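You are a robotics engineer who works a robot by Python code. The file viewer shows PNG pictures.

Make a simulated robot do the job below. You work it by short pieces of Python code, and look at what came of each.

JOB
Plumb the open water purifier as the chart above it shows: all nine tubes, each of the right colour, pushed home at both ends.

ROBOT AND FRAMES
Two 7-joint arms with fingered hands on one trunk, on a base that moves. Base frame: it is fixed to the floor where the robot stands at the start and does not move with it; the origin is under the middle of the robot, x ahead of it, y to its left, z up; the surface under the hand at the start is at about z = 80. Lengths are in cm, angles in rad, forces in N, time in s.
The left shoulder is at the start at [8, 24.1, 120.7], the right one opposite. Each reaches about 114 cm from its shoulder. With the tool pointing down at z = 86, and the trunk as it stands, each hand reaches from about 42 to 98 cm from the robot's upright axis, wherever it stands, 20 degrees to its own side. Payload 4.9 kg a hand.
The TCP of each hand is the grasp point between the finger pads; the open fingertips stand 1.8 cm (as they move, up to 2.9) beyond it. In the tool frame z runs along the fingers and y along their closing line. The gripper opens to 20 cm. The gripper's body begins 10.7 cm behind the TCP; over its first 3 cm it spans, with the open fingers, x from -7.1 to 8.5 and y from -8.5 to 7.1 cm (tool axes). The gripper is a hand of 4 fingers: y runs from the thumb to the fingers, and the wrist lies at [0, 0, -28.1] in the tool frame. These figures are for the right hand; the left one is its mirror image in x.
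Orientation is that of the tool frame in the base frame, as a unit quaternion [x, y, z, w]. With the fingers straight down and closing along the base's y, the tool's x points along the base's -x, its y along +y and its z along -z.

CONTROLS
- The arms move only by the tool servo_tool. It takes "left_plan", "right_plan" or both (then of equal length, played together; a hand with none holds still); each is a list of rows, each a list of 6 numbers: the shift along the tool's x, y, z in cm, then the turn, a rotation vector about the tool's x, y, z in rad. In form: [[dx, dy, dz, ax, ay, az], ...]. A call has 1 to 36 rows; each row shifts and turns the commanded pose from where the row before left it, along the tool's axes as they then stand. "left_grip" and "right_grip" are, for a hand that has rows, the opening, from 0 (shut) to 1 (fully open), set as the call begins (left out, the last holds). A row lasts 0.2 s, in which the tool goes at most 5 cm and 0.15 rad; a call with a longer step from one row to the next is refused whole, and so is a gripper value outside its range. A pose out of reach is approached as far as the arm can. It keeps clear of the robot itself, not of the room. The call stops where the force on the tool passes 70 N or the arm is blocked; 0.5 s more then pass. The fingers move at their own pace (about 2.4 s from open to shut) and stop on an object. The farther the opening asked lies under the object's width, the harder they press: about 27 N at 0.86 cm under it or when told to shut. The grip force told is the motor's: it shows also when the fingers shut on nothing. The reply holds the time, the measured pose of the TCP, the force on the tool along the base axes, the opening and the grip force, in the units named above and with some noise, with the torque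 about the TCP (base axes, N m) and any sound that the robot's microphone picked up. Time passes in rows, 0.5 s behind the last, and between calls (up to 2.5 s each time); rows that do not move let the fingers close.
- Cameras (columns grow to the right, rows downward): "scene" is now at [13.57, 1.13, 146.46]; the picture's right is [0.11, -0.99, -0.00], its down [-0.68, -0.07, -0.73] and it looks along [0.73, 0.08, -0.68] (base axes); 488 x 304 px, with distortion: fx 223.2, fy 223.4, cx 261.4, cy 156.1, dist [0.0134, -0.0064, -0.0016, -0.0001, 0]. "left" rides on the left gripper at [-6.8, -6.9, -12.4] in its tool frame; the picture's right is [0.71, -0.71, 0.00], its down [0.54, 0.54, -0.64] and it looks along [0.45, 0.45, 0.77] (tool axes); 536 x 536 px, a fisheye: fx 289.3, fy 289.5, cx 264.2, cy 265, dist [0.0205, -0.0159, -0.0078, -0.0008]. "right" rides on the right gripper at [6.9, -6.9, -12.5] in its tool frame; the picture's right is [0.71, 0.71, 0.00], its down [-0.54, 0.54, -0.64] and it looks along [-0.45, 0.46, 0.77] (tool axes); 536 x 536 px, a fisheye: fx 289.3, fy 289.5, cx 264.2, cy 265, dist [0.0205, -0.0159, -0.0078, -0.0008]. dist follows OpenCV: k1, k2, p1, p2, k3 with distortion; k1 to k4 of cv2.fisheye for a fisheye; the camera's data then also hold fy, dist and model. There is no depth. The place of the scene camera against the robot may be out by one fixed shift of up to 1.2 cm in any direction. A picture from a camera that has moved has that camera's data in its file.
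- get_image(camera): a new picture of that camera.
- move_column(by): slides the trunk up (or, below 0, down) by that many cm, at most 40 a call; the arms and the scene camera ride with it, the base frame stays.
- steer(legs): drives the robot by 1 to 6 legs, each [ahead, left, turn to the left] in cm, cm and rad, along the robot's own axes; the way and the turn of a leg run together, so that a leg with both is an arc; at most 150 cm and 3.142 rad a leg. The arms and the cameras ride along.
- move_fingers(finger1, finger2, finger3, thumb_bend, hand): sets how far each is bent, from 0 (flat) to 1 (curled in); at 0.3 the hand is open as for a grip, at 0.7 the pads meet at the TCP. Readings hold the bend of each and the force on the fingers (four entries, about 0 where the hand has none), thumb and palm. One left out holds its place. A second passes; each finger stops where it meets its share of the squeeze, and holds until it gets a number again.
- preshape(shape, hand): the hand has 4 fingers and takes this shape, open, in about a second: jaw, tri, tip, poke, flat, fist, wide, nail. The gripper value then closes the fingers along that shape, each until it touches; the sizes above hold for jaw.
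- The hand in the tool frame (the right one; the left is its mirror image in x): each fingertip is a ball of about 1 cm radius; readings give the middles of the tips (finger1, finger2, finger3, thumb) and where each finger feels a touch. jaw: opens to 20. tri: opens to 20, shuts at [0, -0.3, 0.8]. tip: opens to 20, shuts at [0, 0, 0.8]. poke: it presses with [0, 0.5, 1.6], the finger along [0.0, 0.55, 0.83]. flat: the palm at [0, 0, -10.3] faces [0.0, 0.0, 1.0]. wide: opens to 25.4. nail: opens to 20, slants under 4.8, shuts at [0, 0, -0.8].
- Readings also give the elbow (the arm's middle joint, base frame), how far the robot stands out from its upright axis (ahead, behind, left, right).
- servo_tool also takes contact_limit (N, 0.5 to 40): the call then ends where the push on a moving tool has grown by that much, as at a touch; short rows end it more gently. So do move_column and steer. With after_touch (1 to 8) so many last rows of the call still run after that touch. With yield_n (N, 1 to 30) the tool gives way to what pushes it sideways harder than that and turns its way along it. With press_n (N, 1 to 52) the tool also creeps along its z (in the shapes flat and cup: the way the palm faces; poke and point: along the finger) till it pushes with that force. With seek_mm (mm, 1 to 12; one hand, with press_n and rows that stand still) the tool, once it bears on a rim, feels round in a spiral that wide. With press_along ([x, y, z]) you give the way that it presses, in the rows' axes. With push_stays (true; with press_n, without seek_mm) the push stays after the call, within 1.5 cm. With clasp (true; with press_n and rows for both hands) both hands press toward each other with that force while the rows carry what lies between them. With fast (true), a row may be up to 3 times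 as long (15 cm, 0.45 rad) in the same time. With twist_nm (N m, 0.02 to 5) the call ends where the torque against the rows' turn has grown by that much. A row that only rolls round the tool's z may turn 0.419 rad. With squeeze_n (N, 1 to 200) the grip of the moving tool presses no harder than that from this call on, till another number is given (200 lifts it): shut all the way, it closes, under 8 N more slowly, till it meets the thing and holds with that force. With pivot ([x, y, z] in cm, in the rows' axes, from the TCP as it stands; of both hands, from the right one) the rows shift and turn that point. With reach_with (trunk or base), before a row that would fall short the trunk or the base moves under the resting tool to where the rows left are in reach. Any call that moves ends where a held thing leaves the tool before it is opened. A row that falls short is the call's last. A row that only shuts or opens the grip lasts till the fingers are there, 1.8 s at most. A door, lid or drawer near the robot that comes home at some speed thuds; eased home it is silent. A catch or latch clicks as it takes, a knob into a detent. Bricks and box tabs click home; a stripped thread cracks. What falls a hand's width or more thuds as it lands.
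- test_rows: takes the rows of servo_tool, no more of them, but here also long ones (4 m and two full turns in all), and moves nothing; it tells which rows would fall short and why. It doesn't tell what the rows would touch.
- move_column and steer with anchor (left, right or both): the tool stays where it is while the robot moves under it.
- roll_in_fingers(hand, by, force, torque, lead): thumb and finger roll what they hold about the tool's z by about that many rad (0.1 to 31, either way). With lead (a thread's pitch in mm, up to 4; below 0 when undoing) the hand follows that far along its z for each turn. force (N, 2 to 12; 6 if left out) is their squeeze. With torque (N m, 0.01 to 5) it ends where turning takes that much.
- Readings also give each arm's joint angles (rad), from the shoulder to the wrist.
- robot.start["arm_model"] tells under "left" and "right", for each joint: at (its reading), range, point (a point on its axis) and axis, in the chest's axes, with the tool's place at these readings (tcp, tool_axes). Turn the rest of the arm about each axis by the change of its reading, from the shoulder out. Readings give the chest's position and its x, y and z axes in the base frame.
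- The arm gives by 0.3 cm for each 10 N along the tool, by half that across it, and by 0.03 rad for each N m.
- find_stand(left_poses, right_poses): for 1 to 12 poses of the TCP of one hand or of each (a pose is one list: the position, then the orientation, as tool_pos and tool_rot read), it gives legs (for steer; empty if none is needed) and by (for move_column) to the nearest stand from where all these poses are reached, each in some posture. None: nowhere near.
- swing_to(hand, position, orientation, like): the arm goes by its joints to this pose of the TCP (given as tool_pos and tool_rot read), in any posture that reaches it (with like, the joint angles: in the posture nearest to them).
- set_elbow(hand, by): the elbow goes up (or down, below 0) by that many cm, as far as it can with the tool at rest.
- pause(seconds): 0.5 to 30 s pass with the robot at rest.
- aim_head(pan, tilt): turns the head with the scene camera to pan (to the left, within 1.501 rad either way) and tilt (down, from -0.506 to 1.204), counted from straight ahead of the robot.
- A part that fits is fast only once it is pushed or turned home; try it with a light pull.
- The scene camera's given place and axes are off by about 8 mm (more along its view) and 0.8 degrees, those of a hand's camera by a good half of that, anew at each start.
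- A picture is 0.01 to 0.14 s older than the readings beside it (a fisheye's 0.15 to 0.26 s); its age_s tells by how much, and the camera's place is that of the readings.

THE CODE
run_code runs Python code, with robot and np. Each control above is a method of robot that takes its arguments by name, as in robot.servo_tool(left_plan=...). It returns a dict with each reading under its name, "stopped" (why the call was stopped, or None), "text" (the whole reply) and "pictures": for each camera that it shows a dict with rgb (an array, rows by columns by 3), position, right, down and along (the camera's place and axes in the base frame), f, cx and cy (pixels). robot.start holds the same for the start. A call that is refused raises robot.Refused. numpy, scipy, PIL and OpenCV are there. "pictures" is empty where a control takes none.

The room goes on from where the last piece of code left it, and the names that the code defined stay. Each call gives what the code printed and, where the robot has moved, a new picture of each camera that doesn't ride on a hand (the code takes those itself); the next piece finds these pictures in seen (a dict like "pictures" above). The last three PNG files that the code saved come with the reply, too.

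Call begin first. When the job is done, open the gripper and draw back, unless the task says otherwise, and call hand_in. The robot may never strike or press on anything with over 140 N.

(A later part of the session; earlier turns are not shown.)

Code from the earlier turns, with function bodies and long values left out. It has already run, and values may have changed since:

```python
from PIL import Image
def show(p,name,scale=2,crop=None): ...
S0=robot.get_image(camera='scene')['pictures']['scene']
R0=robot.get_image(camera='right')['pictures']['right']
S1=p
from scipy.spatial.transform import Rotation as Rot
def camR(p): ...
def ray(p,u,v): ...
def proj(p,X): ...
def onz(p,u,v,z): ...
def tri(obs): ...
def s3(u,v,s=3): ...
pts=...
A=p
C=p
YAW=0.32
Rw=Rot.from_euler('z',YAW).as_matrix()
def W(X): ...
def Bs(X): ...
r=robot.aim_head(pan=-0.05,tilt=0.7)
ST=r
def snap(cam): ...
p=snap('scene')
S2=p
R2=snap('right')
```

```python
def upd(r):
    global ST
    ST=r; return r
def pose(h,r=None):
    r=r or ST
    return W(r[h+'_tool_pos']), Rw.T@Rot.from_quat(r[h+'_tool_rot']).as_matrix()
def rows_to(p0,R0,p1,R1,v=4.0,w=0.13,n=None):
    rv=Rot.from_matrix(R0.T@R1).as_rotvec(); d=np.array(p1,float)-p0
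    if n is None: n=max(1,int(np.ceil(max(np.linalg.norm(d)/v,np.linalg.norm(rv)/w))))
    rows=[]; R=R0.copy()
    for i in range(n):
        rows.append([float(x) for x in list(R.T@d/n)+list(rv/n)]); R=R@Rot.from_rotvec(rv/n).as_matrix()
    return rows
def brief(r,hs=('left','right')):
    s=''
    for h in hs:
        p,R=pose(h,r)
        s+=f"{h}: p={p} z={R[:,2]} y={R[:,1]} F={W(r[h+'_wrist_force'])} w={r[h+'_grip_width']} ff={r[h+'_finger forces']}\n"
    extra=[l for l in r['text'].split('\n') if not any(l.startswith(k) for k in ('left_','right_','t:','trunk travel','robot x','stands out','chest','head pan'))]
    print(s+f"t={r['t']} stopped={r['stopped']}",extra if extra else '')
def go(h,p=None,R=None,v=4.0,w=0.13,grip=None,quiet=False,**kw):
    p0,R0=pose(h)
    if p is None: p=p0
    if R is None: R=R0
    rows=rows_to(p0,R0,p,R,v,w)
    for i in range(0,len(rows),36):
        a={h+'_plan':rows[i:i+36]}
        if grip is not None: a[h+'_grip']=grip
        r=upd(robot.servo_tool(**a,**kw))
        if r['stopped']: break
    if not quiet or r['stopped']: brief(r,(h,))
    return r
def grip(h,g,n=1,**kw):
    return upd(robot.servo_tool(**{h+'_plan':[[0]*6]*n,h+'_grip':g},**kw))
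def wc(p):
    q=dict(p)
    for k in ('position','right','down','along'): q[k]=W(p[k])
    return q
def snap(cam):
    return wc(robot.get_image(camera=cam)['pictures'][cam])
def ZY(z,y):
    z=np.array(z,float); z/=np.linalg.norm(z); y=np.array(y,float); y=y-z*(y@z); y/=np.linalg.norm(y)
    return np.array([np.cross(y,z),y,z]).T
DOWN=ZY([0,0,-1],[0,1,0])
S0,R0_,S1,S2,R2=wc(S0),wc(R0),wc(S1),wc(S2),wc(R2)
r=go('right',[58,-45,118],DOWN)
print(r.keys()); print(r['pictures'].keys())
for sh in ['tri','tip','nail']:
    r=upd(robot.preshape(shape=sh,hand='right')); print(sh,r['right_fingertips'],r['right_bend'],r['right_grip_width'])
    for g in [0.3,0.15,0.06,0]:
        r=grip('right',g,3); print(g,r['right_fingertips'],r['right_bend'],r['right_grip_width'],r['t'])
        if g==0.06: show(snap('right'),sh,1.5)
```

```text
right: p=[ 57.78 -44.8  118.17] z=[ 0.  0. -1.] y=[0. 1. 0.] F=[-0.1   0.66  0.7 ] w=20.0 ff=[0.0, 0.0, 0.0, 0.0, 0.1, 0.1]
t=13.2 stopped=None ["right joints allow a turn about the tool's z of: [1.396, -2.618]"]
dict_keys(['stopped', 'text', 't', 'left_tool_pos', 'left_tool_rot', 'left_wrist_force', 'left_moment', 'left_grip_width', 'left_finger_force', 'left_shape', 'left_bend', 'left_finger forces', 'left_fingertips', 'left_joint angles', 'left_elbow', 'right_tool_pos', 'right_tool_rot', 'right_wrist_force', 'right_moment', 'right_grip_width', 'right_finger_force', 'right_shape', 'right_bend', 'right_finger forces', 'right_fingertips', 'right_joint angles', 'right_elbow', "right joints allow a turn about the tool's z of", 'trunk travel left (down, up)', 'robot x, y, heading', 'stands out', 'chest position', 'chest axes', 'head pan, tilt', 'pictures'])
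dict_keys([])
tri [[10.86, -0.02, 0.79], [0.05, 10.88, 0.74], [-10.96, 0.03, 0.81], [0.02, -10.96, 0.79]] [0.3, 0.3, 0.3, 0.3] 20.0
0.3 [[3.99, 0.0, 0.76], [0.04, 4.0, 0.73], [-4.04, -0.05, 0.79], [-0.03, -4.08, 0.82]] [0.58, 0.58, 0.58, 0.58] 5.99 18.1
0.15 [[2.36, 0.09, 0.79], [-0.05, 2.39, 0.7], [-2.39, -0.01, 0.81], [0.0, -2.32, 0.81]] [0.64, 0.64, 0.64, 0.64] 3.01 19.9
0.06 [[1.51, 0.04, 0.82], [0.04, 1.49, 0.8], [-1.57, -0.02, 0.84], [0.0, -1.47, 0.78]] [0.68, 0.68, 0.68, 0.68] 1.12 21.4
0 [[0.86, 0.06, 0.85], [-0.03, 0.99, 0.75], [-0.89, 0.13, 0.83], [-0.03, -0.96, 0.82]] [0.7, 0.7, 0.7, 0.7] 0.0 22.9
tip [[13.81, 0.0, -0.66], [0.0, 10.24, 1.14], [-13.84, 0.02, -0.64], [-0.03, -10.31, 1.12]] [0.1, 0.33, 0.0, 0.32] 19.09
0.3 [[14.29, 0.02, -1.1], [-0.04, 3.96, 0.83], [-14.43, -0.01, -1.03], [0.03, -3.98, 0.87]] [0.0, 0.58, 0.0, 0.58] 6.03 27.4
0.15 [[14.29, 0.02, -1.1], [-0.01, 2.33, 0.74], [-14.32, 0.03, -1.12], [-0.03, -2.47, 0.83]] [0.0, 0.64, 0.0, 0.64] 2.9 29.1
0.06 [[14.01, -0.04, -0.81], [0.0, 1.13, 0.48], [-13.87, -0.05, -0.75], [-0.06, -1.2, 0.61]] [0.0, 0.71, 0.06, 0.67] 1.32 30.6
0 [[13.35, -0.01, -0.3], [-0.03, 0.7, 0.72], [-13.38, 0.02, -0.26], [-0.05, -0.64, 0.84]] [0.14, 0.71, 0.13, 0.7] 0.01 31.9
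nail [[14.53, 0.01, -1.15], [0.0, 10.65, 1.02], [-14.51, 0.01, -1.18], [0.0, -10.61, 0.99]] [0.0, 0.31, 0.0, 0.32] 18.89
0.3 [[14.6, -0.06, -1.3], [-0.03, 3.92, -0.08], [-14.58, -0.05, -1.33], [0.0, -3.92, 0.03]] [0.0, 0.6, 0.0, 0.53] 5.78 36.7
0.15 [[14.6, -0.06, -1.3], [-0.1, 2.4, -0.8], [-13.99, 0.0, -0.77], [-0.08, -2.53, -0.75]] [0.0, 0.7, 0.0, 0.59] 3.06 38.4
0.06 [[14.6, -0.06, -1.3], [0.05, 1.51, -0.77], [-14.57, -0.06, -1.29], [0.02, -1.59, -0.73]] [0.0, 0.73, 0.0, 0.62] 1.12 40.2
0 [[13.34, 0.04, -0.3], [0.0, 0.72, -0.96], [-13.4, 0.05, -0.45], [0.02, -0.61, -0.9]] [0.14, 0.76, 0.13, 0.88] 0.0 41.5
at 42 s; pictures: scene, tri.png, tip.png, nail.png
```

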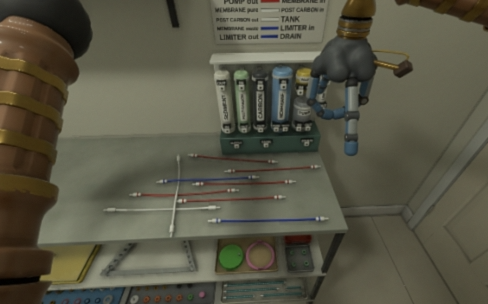

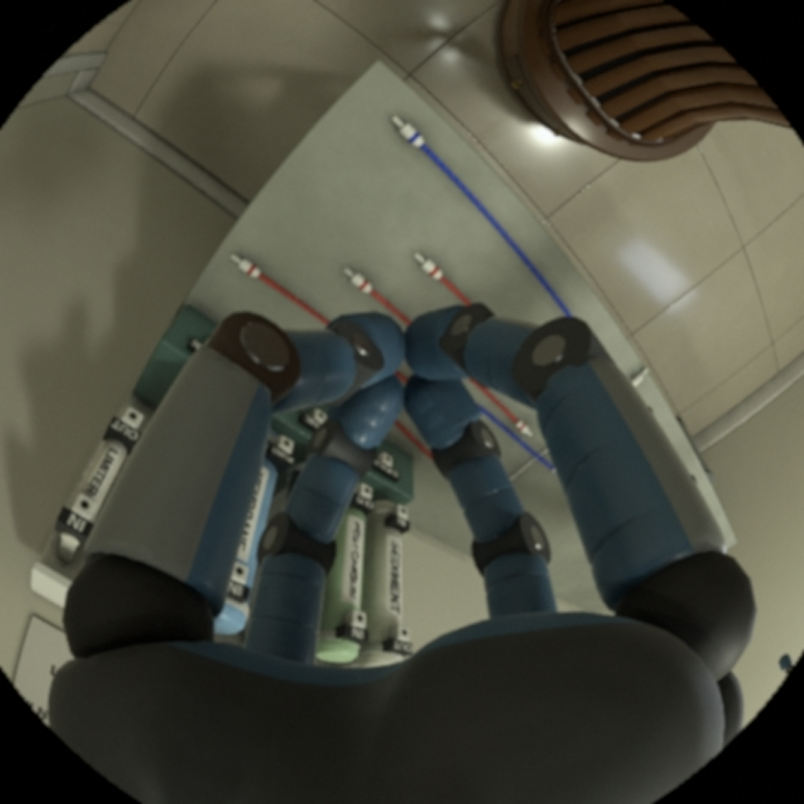

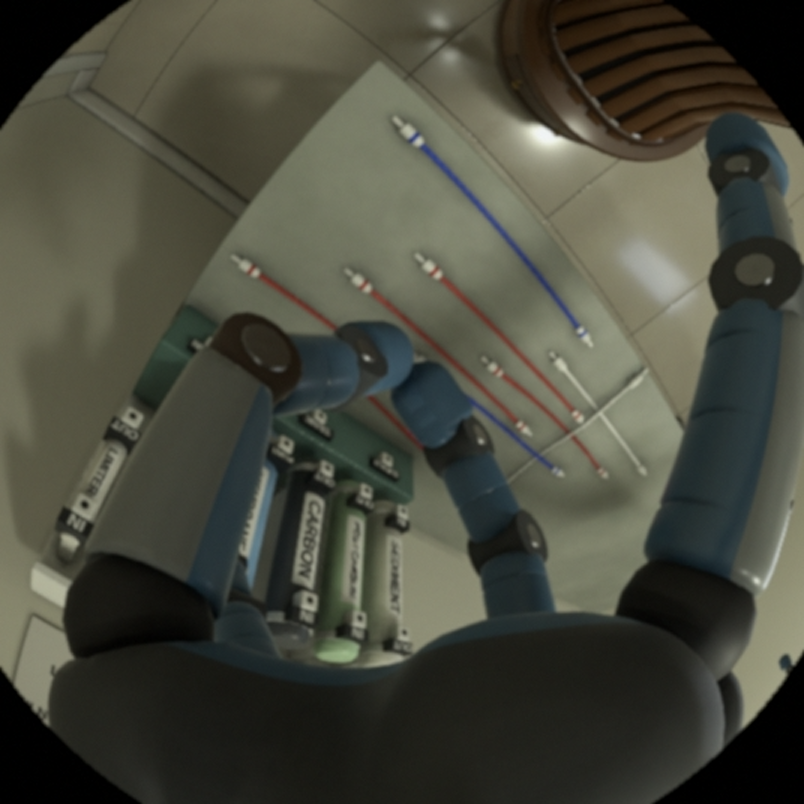

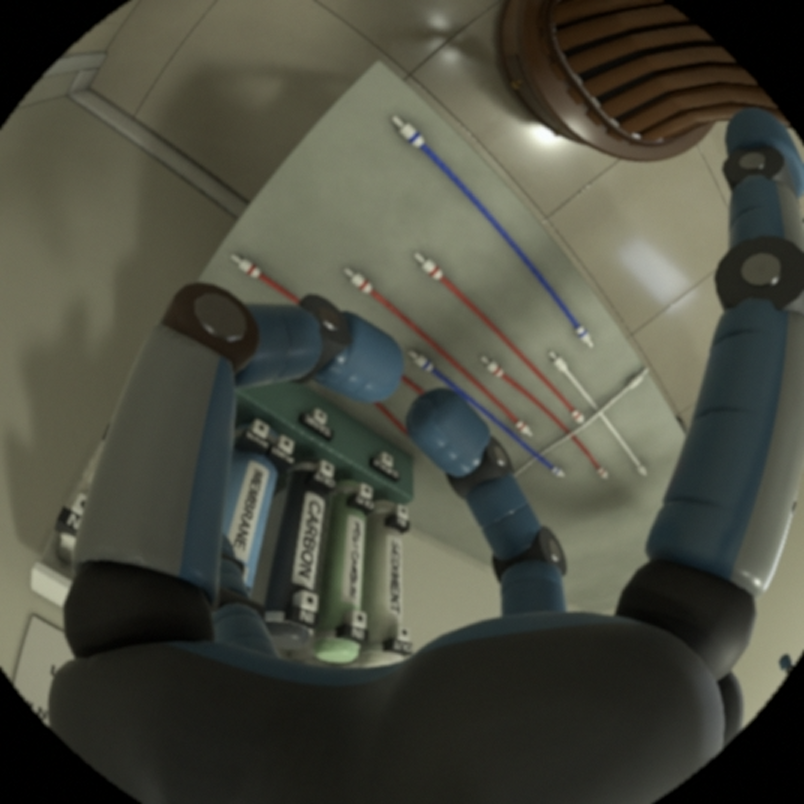

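```python
r=upd(robot.preshape(shape='jaw',hand='right'))
r=upd(robot.aim_head(pan=-0.35,tilt=0.45))
ims=[]
for f in [(0.8,0.5,0.3,0.5),(0.9,0.5,0.3,0.5),(1.0,0.5,0.3,0.5),(1.0,0.5,1.0,0.5),(1.0,0.66,1.0,0.66),(1.0,0.75,1.0,0.75)]:
    r=upd(robot.move_fingers(finger1=f[0],finger2=f[1],finger3=f[2],thumb_bend=f[3],hand='right'))
    r=upd(robot.pause(seconds=0.8))
    print(f,r['right_fingertips'],r['right_bend'],r['right_grip_width'],r['right_finger forces'],r['t'])
    ims.append(snap('right')['rgb'])
Image.fromarray(np.vstack([np.hstack(ims[:3]),np.hstack(ims[3:])])).save('m.png')
p=snap('scene'); show(p,'s',4,(150,30,400,250))
```

```text
(0.8, 0.5, 0.3, 0.5) [[2.21, 0.03, 0.52], [0.01, 6.35, 0.96], [-10.89, 0.05, 0.84], [-0.06, -6.03, 0.77]] [0.66, 0.48, 0.3, 0.5] 4.93 [0.0, 0.0, 0.0, 0.0, 0.0, 0.0] 45.8
(0.9, 0.5, 0.3, 0.5) [[-2.2, 0.05, -3.24], [0.04, 5.97, 0.75], [-10.89, 0.05, 0.84], [-0.06, -6.03, 0.77]] [0.9, 0.5, 0.3, 0.5] 6.1 [0.0, 0.0, 0.1, 0.0, 0.1, 0.0] 47.8
(1.0, 0.5, 0.3, 0.5) [[-2.67, -0.05, -5.76], [0.04, 5.97, 0.75], [-10.89, 0.05, 0.84], [-0.06, -6.03, 0.77]] [1.0, 0.5, 0.3, 0.5] 7.71 [0.0, 0.1, 0.0, 0.1, 0.0, 0.0] 49.8
(1.0, 0.5, 1.0, 0.5) [[-2.67, -0.05, -5.76], [0.04, 5.97, 0.75], [-1.91, -0.02, 0.33], [-0.06, -6.03, 0.77]] [1.0, 0.5, 0.68, 0.5] 7.7 [0.1, 0.1, 0.1, 0.0, 0.0, 0.0] 51.9
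(1.0, 0.66, 1.0, 0.66) [[-2.63, 0.01, -5.97], [-0.01, 1.98, 0.79], [1.69, -0.02, -2.82], [-0.05, -1.52, 0.4]] [1.0, 0.66, 0.88, 0.67] 5.59 [0.0, 0.1, 0.0, 0.0, 0.0, 0.0] 54.0
(1.0, 0.75, 1.0, 0.75) [[-2.63, 0.01, -5.97], [0.04, 1.16, 0.72], [1.69, -0.02, -2.82], [0.05, -0.18, 0.21]] [1.0, 0.7, 0.88, 0.72] 5.19 [0.0, 0.0, 0.1, 0.1, 0.0, 0.0] 55.8
at 56 s; pictures: scene, m.png, s.png
```

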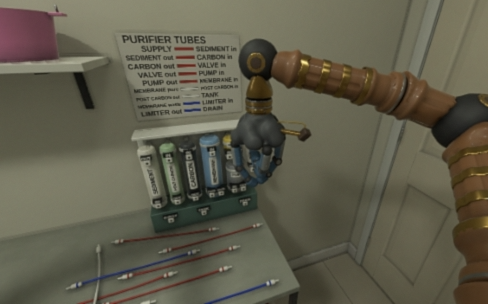

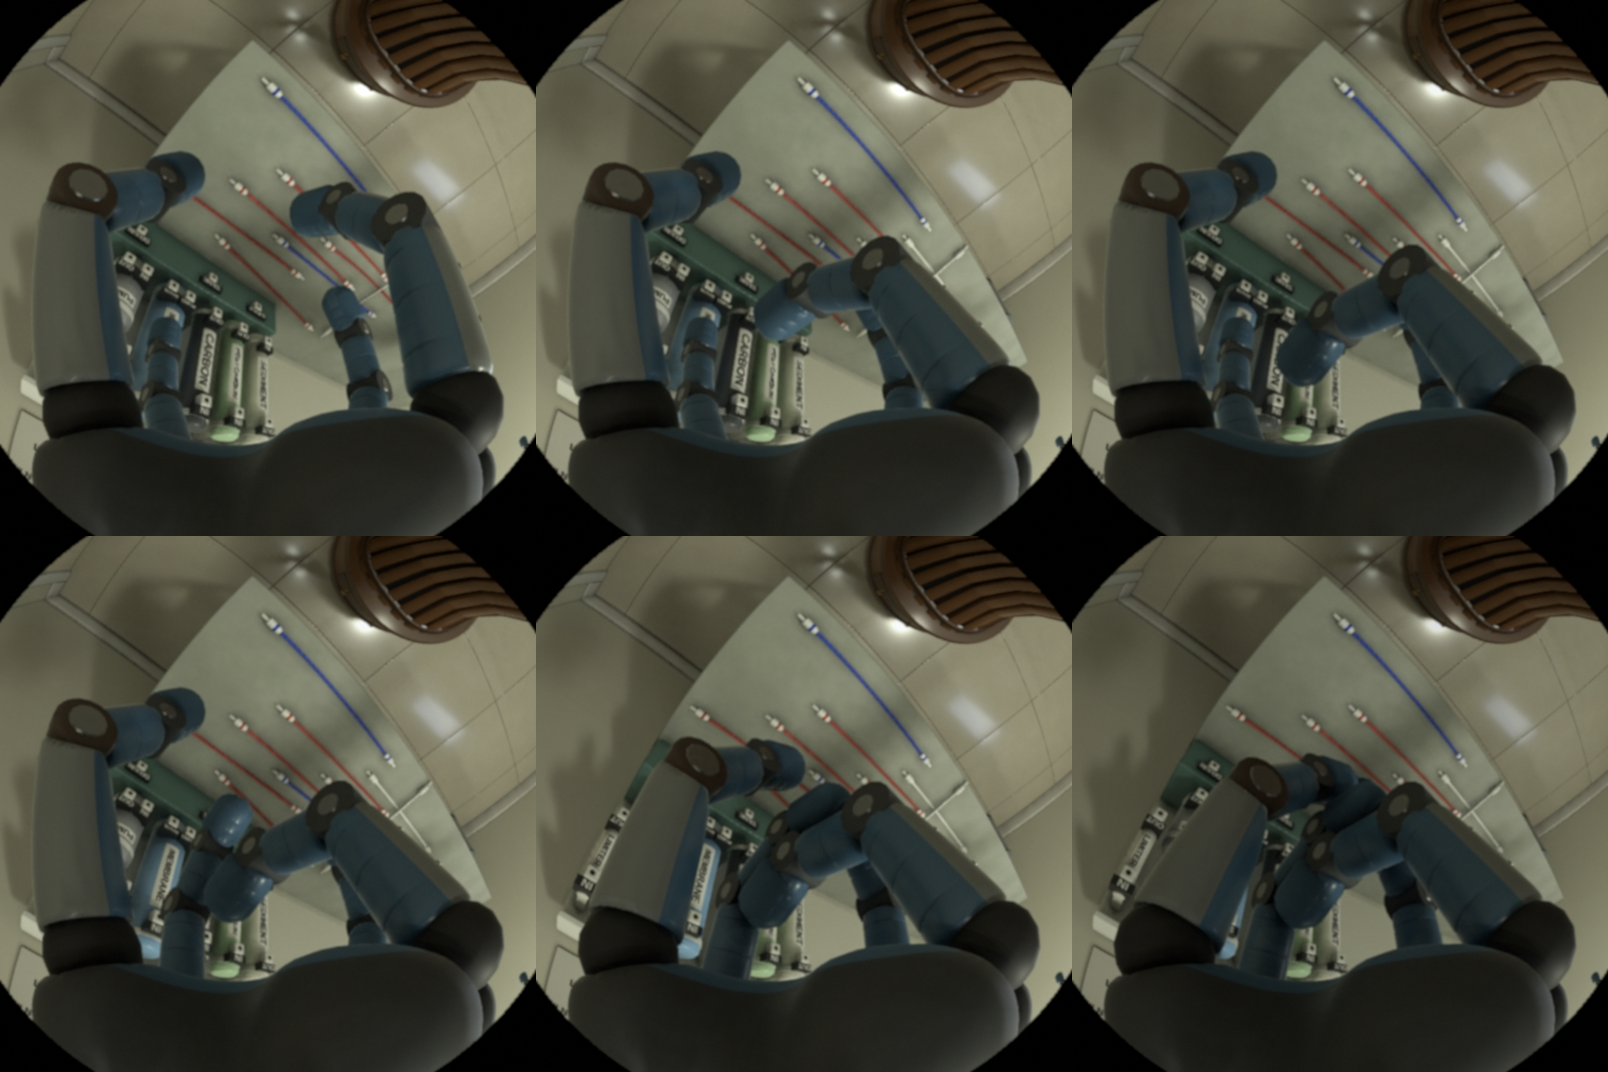

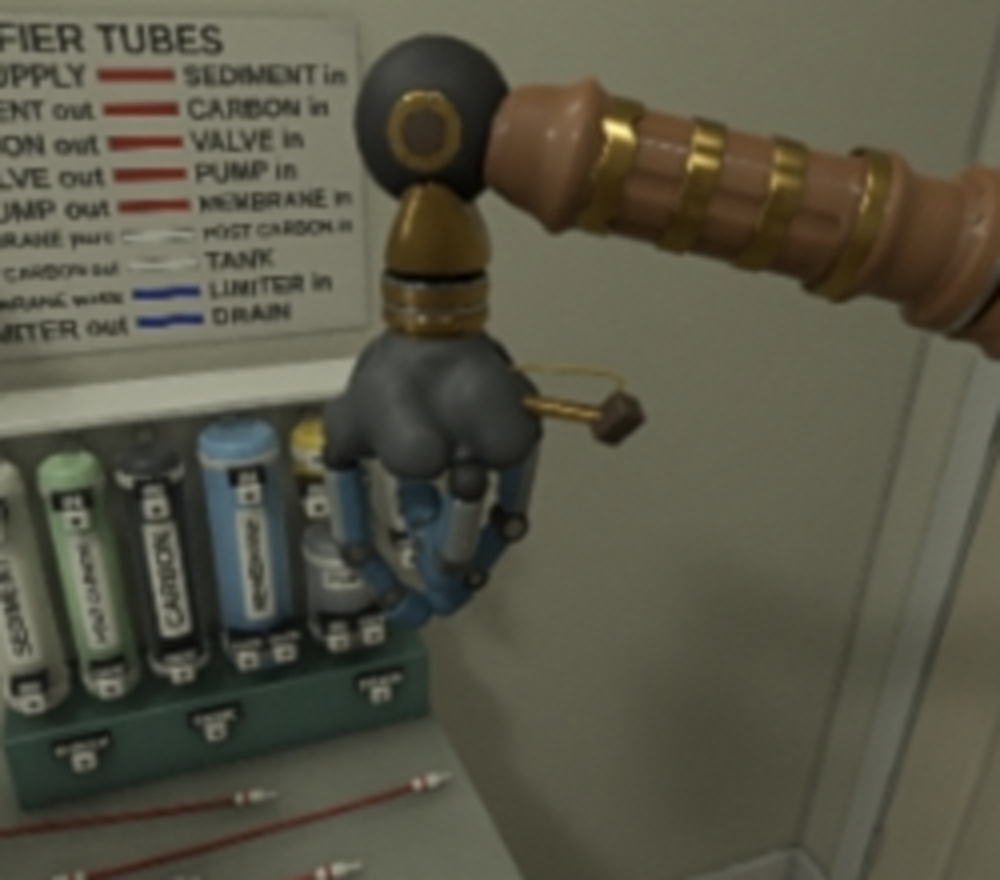

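```python
r=upd(robot.preshape(shape='jaw',hand='right'))
AM=robot.start['arm_model']
def chest(r=None):
    r=r or ST
    return W(r['chest position']), Rw.T@np.array(r['chest axes']).T
def fk(h,q,r=None,full=False):
    m=AM[h]; R=np.eye(3); t=np.zeros(3); P=[];Ax=[]
    for i in range(7):
        p=np.array(m['point'][i]); a=np.array(m['axis'][i]); a=a/np.linalg.norm(a)
        P.append(R@p+t); Ax.append(R@a)
        Ri=Rot.from_rotvec(a*(q[i]-m['at'][i])).as_matrix()
        t=R@(p-Ri@p)+t; R=R@Ri
    c,Rc=chest(r)
    pos=Rc@(R@np.array(m['tcp'])+t)+c; Rt=Rc@R@np.array(m['tool_axes']).T
    if full: return pos,Rt,np.array(P)@Rc.T+c,np.array(Ax)@Rc.T
    return pos,Rt
print(fk('right',ST['right_joint angles']),pose('right'))
def ik(h,p,R,q0,iters=150,dz=0,dxy=(0,0)):
    q=np.array(q0,float); rg=np.array(AM[h]['range']); mid=rg.mean(1); half=(rg[:,1]-rg[:,0])/2
    p=np.array(p,float)-[dxy[0],dxy[1],dz]
    for it in range(iters):
        pos,Rt,P,Ax=fk(h,q,full=True)
        e=np.r_[(p-pos)/30,Rot.from_matrix(R@Rt.T).as_rotvec()]
        J=np.vstack([np.cross(Ax,pos-P).T/30,Ax.T])
        Jp=J.T@np.linalg.inv(J@J.T+1e-3*np.eye(6))
        g=-((q-mid)/half)**3/half*0.3
        dq=Jp@e+(np.eye(7)-Jp@J)@g*(it<iters-15)
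        dq*=min(1,0.3/np.abs(dq).max()); q=np.clip(q+dq,rg[:,0],rg[:,1])
    return q,np.linalg.norm(e),P[3]+[dxy[0],dxy[1],dz],np.min(half-np.abs(q-mid))
def TR(az,phi,up=True,h='right'):
    # tool tilted: horizontal heading az (rad), phi below horizontal; up -> camera on the upper/leading side
    a=np.array([np.cos(az),np.sin(az),0]); z=a*np.cos(phi)+np.array([0,0,-np.sin(phi)]); l=np.array([-np.sin(az),np.cos(az),0])
    s=(-1 if up else 1)*(1 if h=='right' else -1)
    return ZY(z,s*l)
d=np.deg2rad
for h in ['right','left']:
  for up in [True,False]:
    for p in [(83,-15,94),(83,-52,113),(83,-30,86)]:
        for j7 in (-1.5,1.5):
            q0=np.array(ST[h+'_joint angles']); q0[6]=j7
            print(h,up,p,*ik(h,p,TR(0,d(45),up,h),q0))
```

```text
(array([ 57.34, -44.81, 118.61]), array([[-1.  ,  0.  ,  0.01],
       [ 0.  ,  1.  ,  0.  ],
       [-0.01,  0.  , -1.  ]])) (array([ 57.81, -44.79, 118.18]), array([[-1.,  0.,  0.],
       [ 0.,  1.,  0.],
       [ 0.,  0., -1.]]))
right True (83, -15, 94) [ 0.13  1.78 -1.97  1.56  0.94 -1.14 -3.  ] 0.0067979202647297475 [ 50.52 -51.64 128.65] 0.0
right True (83, -15, 94) [-0.74  0.74  0.29  1.56 -0.51 -1.51  1.85] 6.055785417485293e-16 [ 31.45 -28.25  90.61] 0.49401988137805875
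right True (83, -52, 113) [ 0.85  2.16 -1.96  1.86  1.39 -0.66 -3.  ] 0.5630711675654452 [ 34.36 -75.55 144.75] 0.0
right True (83, -52, 113) [ 0.77  1.25 -0.99  1.86  0.77 -1.65  2.29] 1.9835879522841506e-15 [ 39.98 -76.99 109.21] 0.3567049201294137
right True (83, -30, 86) [ 0.43  1.66 -2.01  1.73  0.71 -1.07 -3.  ] 1.5978026784226247e-05 [ 48.6  -64.64 123.45] 0.0
right True (83, -30, 86) [-0.28  0.5  -0.06  1.73 -0.22 -1.48  1.86] 1.0667973839414622e-15 [ 30.27 -42.32  83.76] 0.5240159970745466
right False (83, -15, 94) [ 0.18  1.22 -1.34  1.56  0.46 -1.54 -0.34] 9.50797701053314e-16 [ 48.69 -53.2  106.57] 0.46967691802376965
right False (83, -15, 94) [ 0.18  1.22 -1.34  1.56  0.46 -1.54 -0.34] 3.8511901975982835e-16 [ 48.72 -53.23 106.67] 0.47090537300867674
right False (83, -52, 113) [ 0.87  1.46 -1.21  1.86  0.94 -1.46 -0.69] 1.1661699228967702e-15 [ 38.07 -81.27 117.51] 0.5444723667203966
right False (83, -52, 113) [ 0.87  1.46 -1.21  1.86  0.94 -1.46 -0.69] 6.711085723846287e-16 [ 38.07 -81.27 117.51] 0.5445003144856555
right False (83, -30, 86) [ 0.5   0.98 -1.35  1.73  0.32 -1.44 -0.53] 9.966195126019874e-16 [ 41.35 -64.16  96.93] 0.5629859419908645
right False (83, -30, 86) [ 0.51  1.   -1.37  1.73  0.33 -1.44 -0.52] 1.2067507456522176e-15 [ 41.58 -64.42  97.42] 0.5679522015548639
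left True (83, -15, 94) [-1.06  1.06  1.27  1.83 -0.68 -1.29  0.99] 5.156197964003953e-16 [ 28.93 -34.07 100.19] 0.717591564506932
left True (83, -15, 94) [-1.06  1.05  1.26  1.83 -0.68 -1.3   1.  ] 1.7511550121056184e-15 [ 28.94 -33.79  99.78] 0.7095399008010574
left True (83, -52, 113) [-1.1   1.33  0.78  1.13 -1.12 -1.36  1.79] 7.274278169299637e-16 [ 28.72 -39.52 113.33] 0.6501405954088968
left True (83, -52, 113) [-1.1   1.33  0.78  1.13 -1.11 -1.36  1.79] 1.4392543369891838e-15 [ 28.74 -39.5  113.31] 0.6492226398394407
left True (83, -30, 86) [-1.14  0.84  1.07  1.61 -0.7  -1.19  1.46] 9.775855901358264e-16 [ 23.85 -31.39  92.61] 0.724348973093641
left True (83, -30, 86) [-1.11  0.79  0.99  1.61 -0.67 -1.22  1.51] 8.377034614176105e-16 [ 24.29 -29.82  91.31] 0.7610964598015217
left False (83, -15, 94) [-0.75  0.7   0.7   1.83 -0.42 -1.54 -1.75] 1.1982156598390988e-15 [ 30.62 -20.74  88.72] 0.471468570384318
left False (83, -15, 94) [-0.85  2.09  2.3   1.83 -0.75 -0.42  3.  ] 1.534502482371859e-06 [ 35.1  -29.53 140.75] 0.0
left False (83, -52, 113) [-1.05  1.28  0.64  1.13 -1.   -1.43 -1.31] 1.0709114835468105e-16 [ 30.37 -38.07 111.55] 0.5800387459065905
left False (83, -52, 113) [-1.26  1.58  1.29  1.13 -1.56 -1.05  3.  ] 1.8535938994339962 [ 23.93 -42.69 122.59] 0.0
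left False (83, -30, 86) [-0.83  0.62  0.51  1.61 -0.49 -1.37 -1.4 ] 1.5958504638582696e-15 [ 27.3  -21.38  86.81] 0.6390653462558369
left False (83, -30, 86) [-0.86  2.01  2.57  1.61  0.05 -0.17  2.28] 0.051518456478895504 [ 35.48 -31.59 136.74] 0.0
at 57 s; pictures: scene
```

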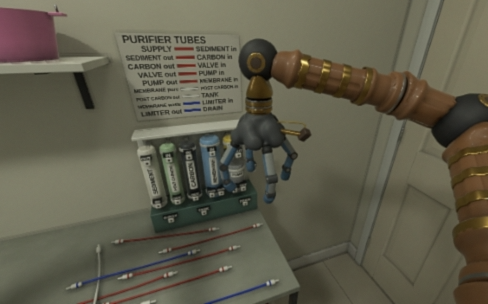

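```python
r=upd(robot.move_column(by=10)); 
r=go('right',[62,-45,112],TR(0,d(45),False)); print(r['right_joint angles'],W(r['right_elbow']))
VIEWS=[]
def view(h,tag=None):
    upd(robot.pause(seconds=0.5))
    p=snap(h); p['tp'],p['tR']=pose(h); p['hand']=h; p['tips']=np.array(ST[h+'_fingertips']); VIEWS.append(p); 
    if tag: show(p,tag,2)
    return p
r=go('right',[68,-48,108]); view('right','a')
r=go('right',[68,-30,108]); view('right','b')
r=go('right',[68,-44,97]); view('right','c')
```

```text
right: p=[ 61.88 -45.14 111.93] z=[ 0.71  0.   -0.71] y=[-0.  1.  0.] F=[-0.03 -0.41 -0.1 ] w=19.8 ff=[0.0, 0.1, 0.1, 0.0, 0.0, 0.0]
t=61.7 stopped=None ["right joints allow a turn about the tool's z of: [3.665, -1.396]"]
[1.028, 1.679, -1.59, 2.492, 0.826, -1.426, -0.003] [ 32.92 -85.54 135.52]
right: p=[ 67.83 -47.88 107.76] z=[ 0.71 -0.   -0.71] y=[0. 1. 0.] F=[0.6  0.22 0.4 ] w=19.8 ff=[0.0, 0.0, 0.1, 0.0, 0.0, 0.0]
t=63.0 stopped=None ["right joints allow a turn about the tool's z of: [4.363, -1.396]"]
right: p=[ 68.25 -29.94 108.22] z=[ 0.71 -0.   -0.71] y=[ 0.  1. -0.] F=[0.06 0.19 0.1 ] w=19.8 ff=[0.0, 0.0, 0.0, 0.0, 0.1, 0.1]
t=65.1 stopped=None ["right joints allow a turn about the tool's z of: [4.363, -3.491]"]
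right: p=[ 67.96 -44.31  96.98] z=[ 0.71 -0.   -0.71] y=[ 0.  1. -0.] F=[ 0.28 -0.09  0.1 ] w=19.8 ff=[0.0, 0.0, 0.0, 0.0, 0.0, 0.1]
t=67.7 stopped=None ["right joints allow a turn about the tool's z of: [4.363, -3.84]"]
at 68 s; pictures: scene, a.png, b.png, c.png
```

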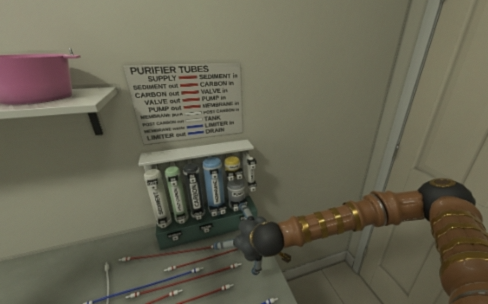

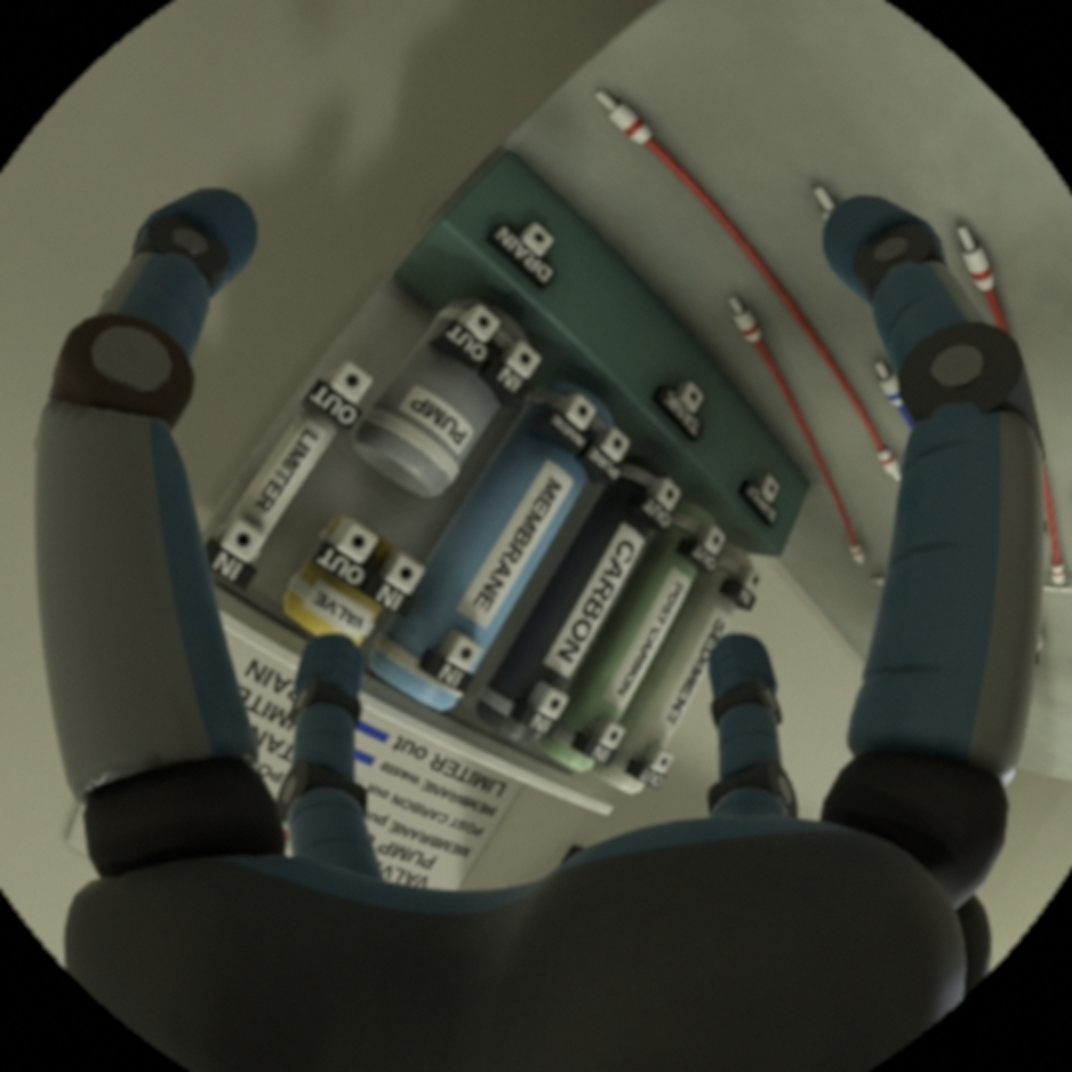

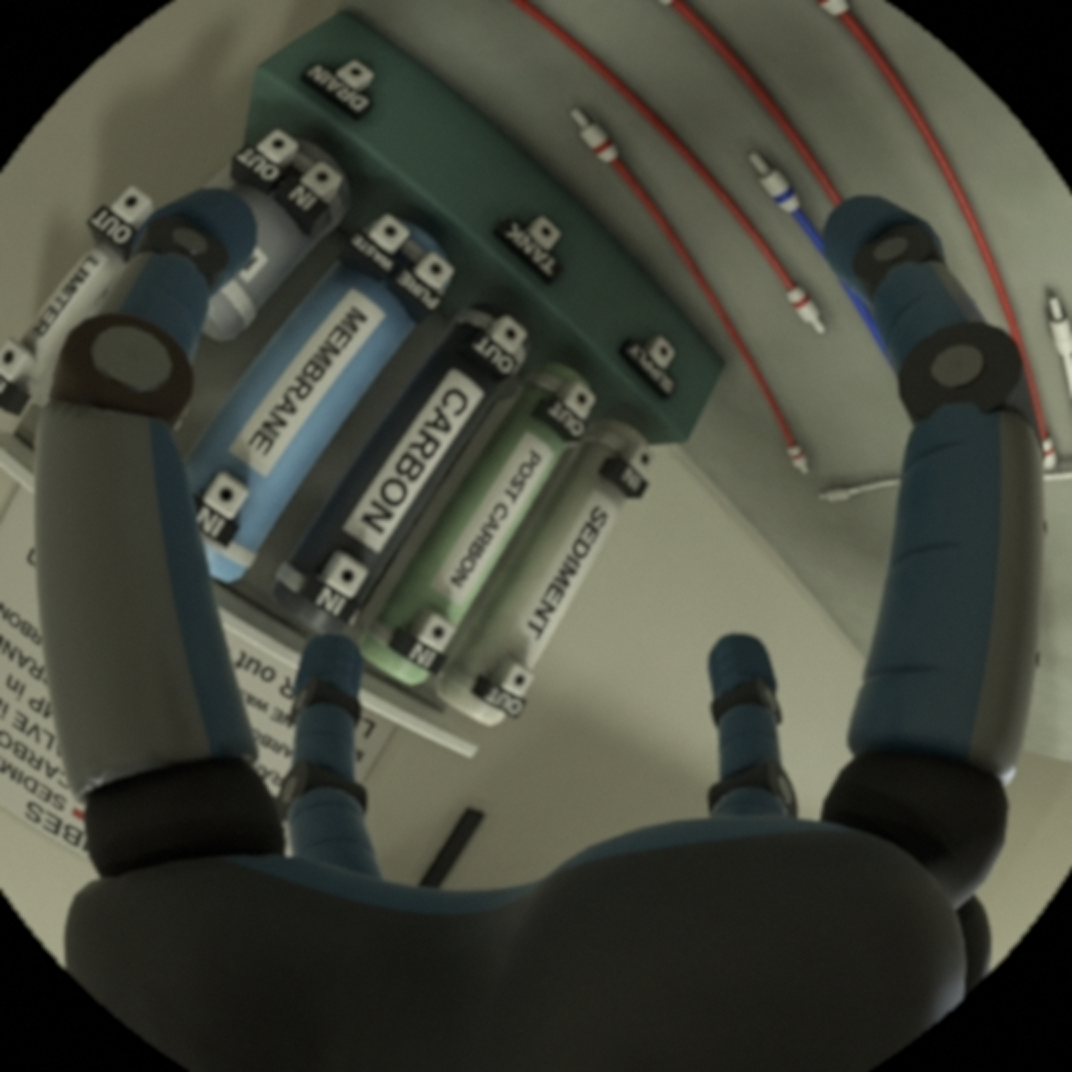

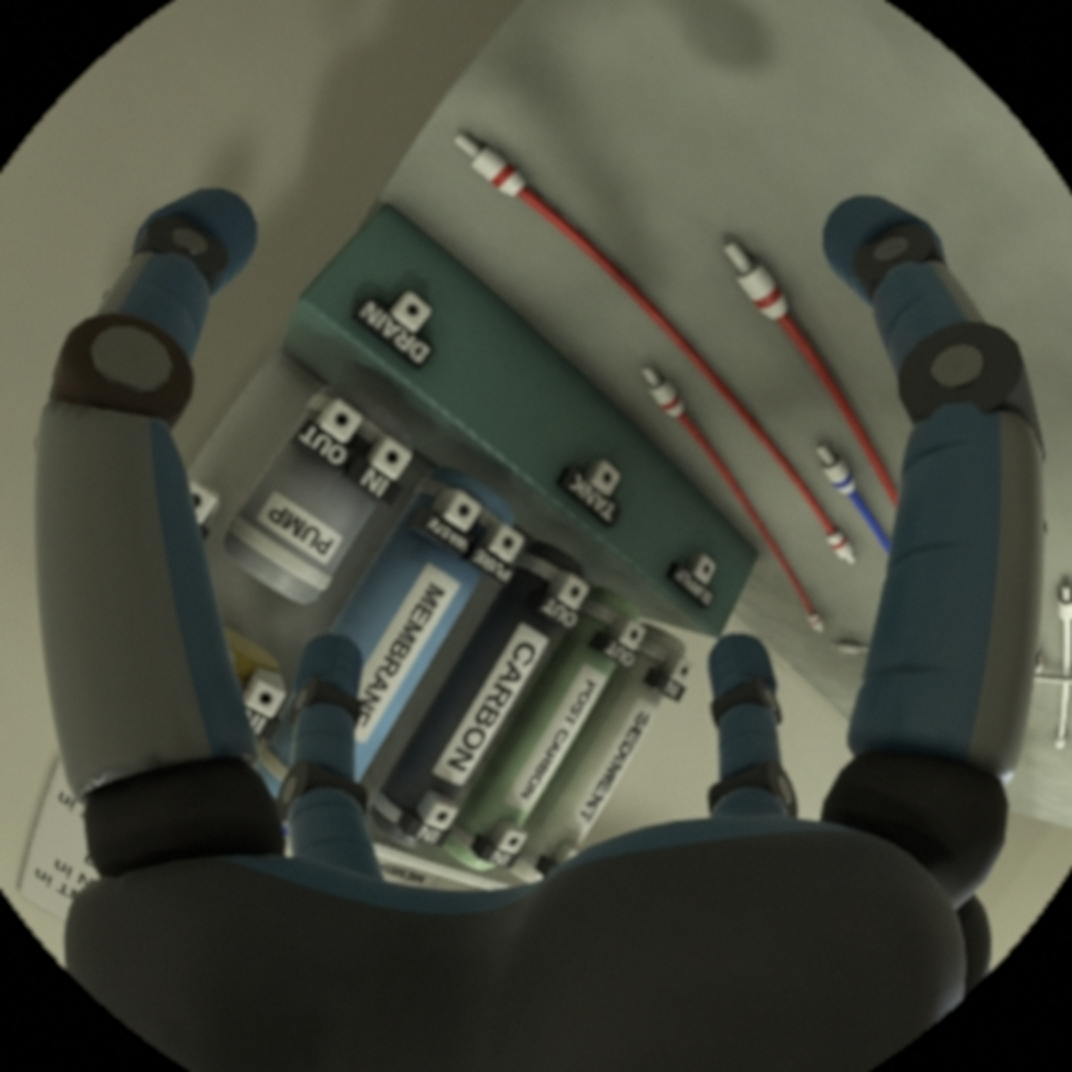

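```python
def rollz(R,a): return R@Rot.from_euler('z',a).as_matrix()
Rd=TR(0,d(40),False)
r=go('right',[68,-38,104],rollz(Rd,0.8),quiet=True); view('right')
r=go('right',[70,-34,102],rollz(Rd,1.6),quiet=True); view('right')
r=go('right',[70,-24,106],rollz(TR(0,d(25),False),1.6),quiet=True); view('right')
r=go('right',[70,-32,102],rollz(TR(0,d(15),False),2.4),quiet=True); view('right','a')
r=go('right',[70,-44,102],rollz(TR(0,d(15),False),3.1),quiet=True); view('right','b')
r=go('right',[70,-28,98],rollz(TR(0,d(20),False),3.1)); view('right','c')
print(ST['right_joint angles'],W(ST['right_elbow']))
```

```text
right: p=[ 69.52 -27.92  98.3 ] z=[ 0.94  0.   -0.34] y=[ 0.01 -1.    0.04] F=[ 0.19  0.25 -0.9 ] w=19.8 ff=[0.0, 0.0, 0.0, 0.0, 0.1, 0.0]
t=81.0 stopped=None ["right joints allow a turn about the tool's z of: [0.873, -6.283]"]
[0.747, 0.305, -1.452, 2.152, -0.529, -1.269, 2.293] [ 19.43 -56.45  88.47]
at 82 s; pictures: scene, a.png, b.png, c.png
```

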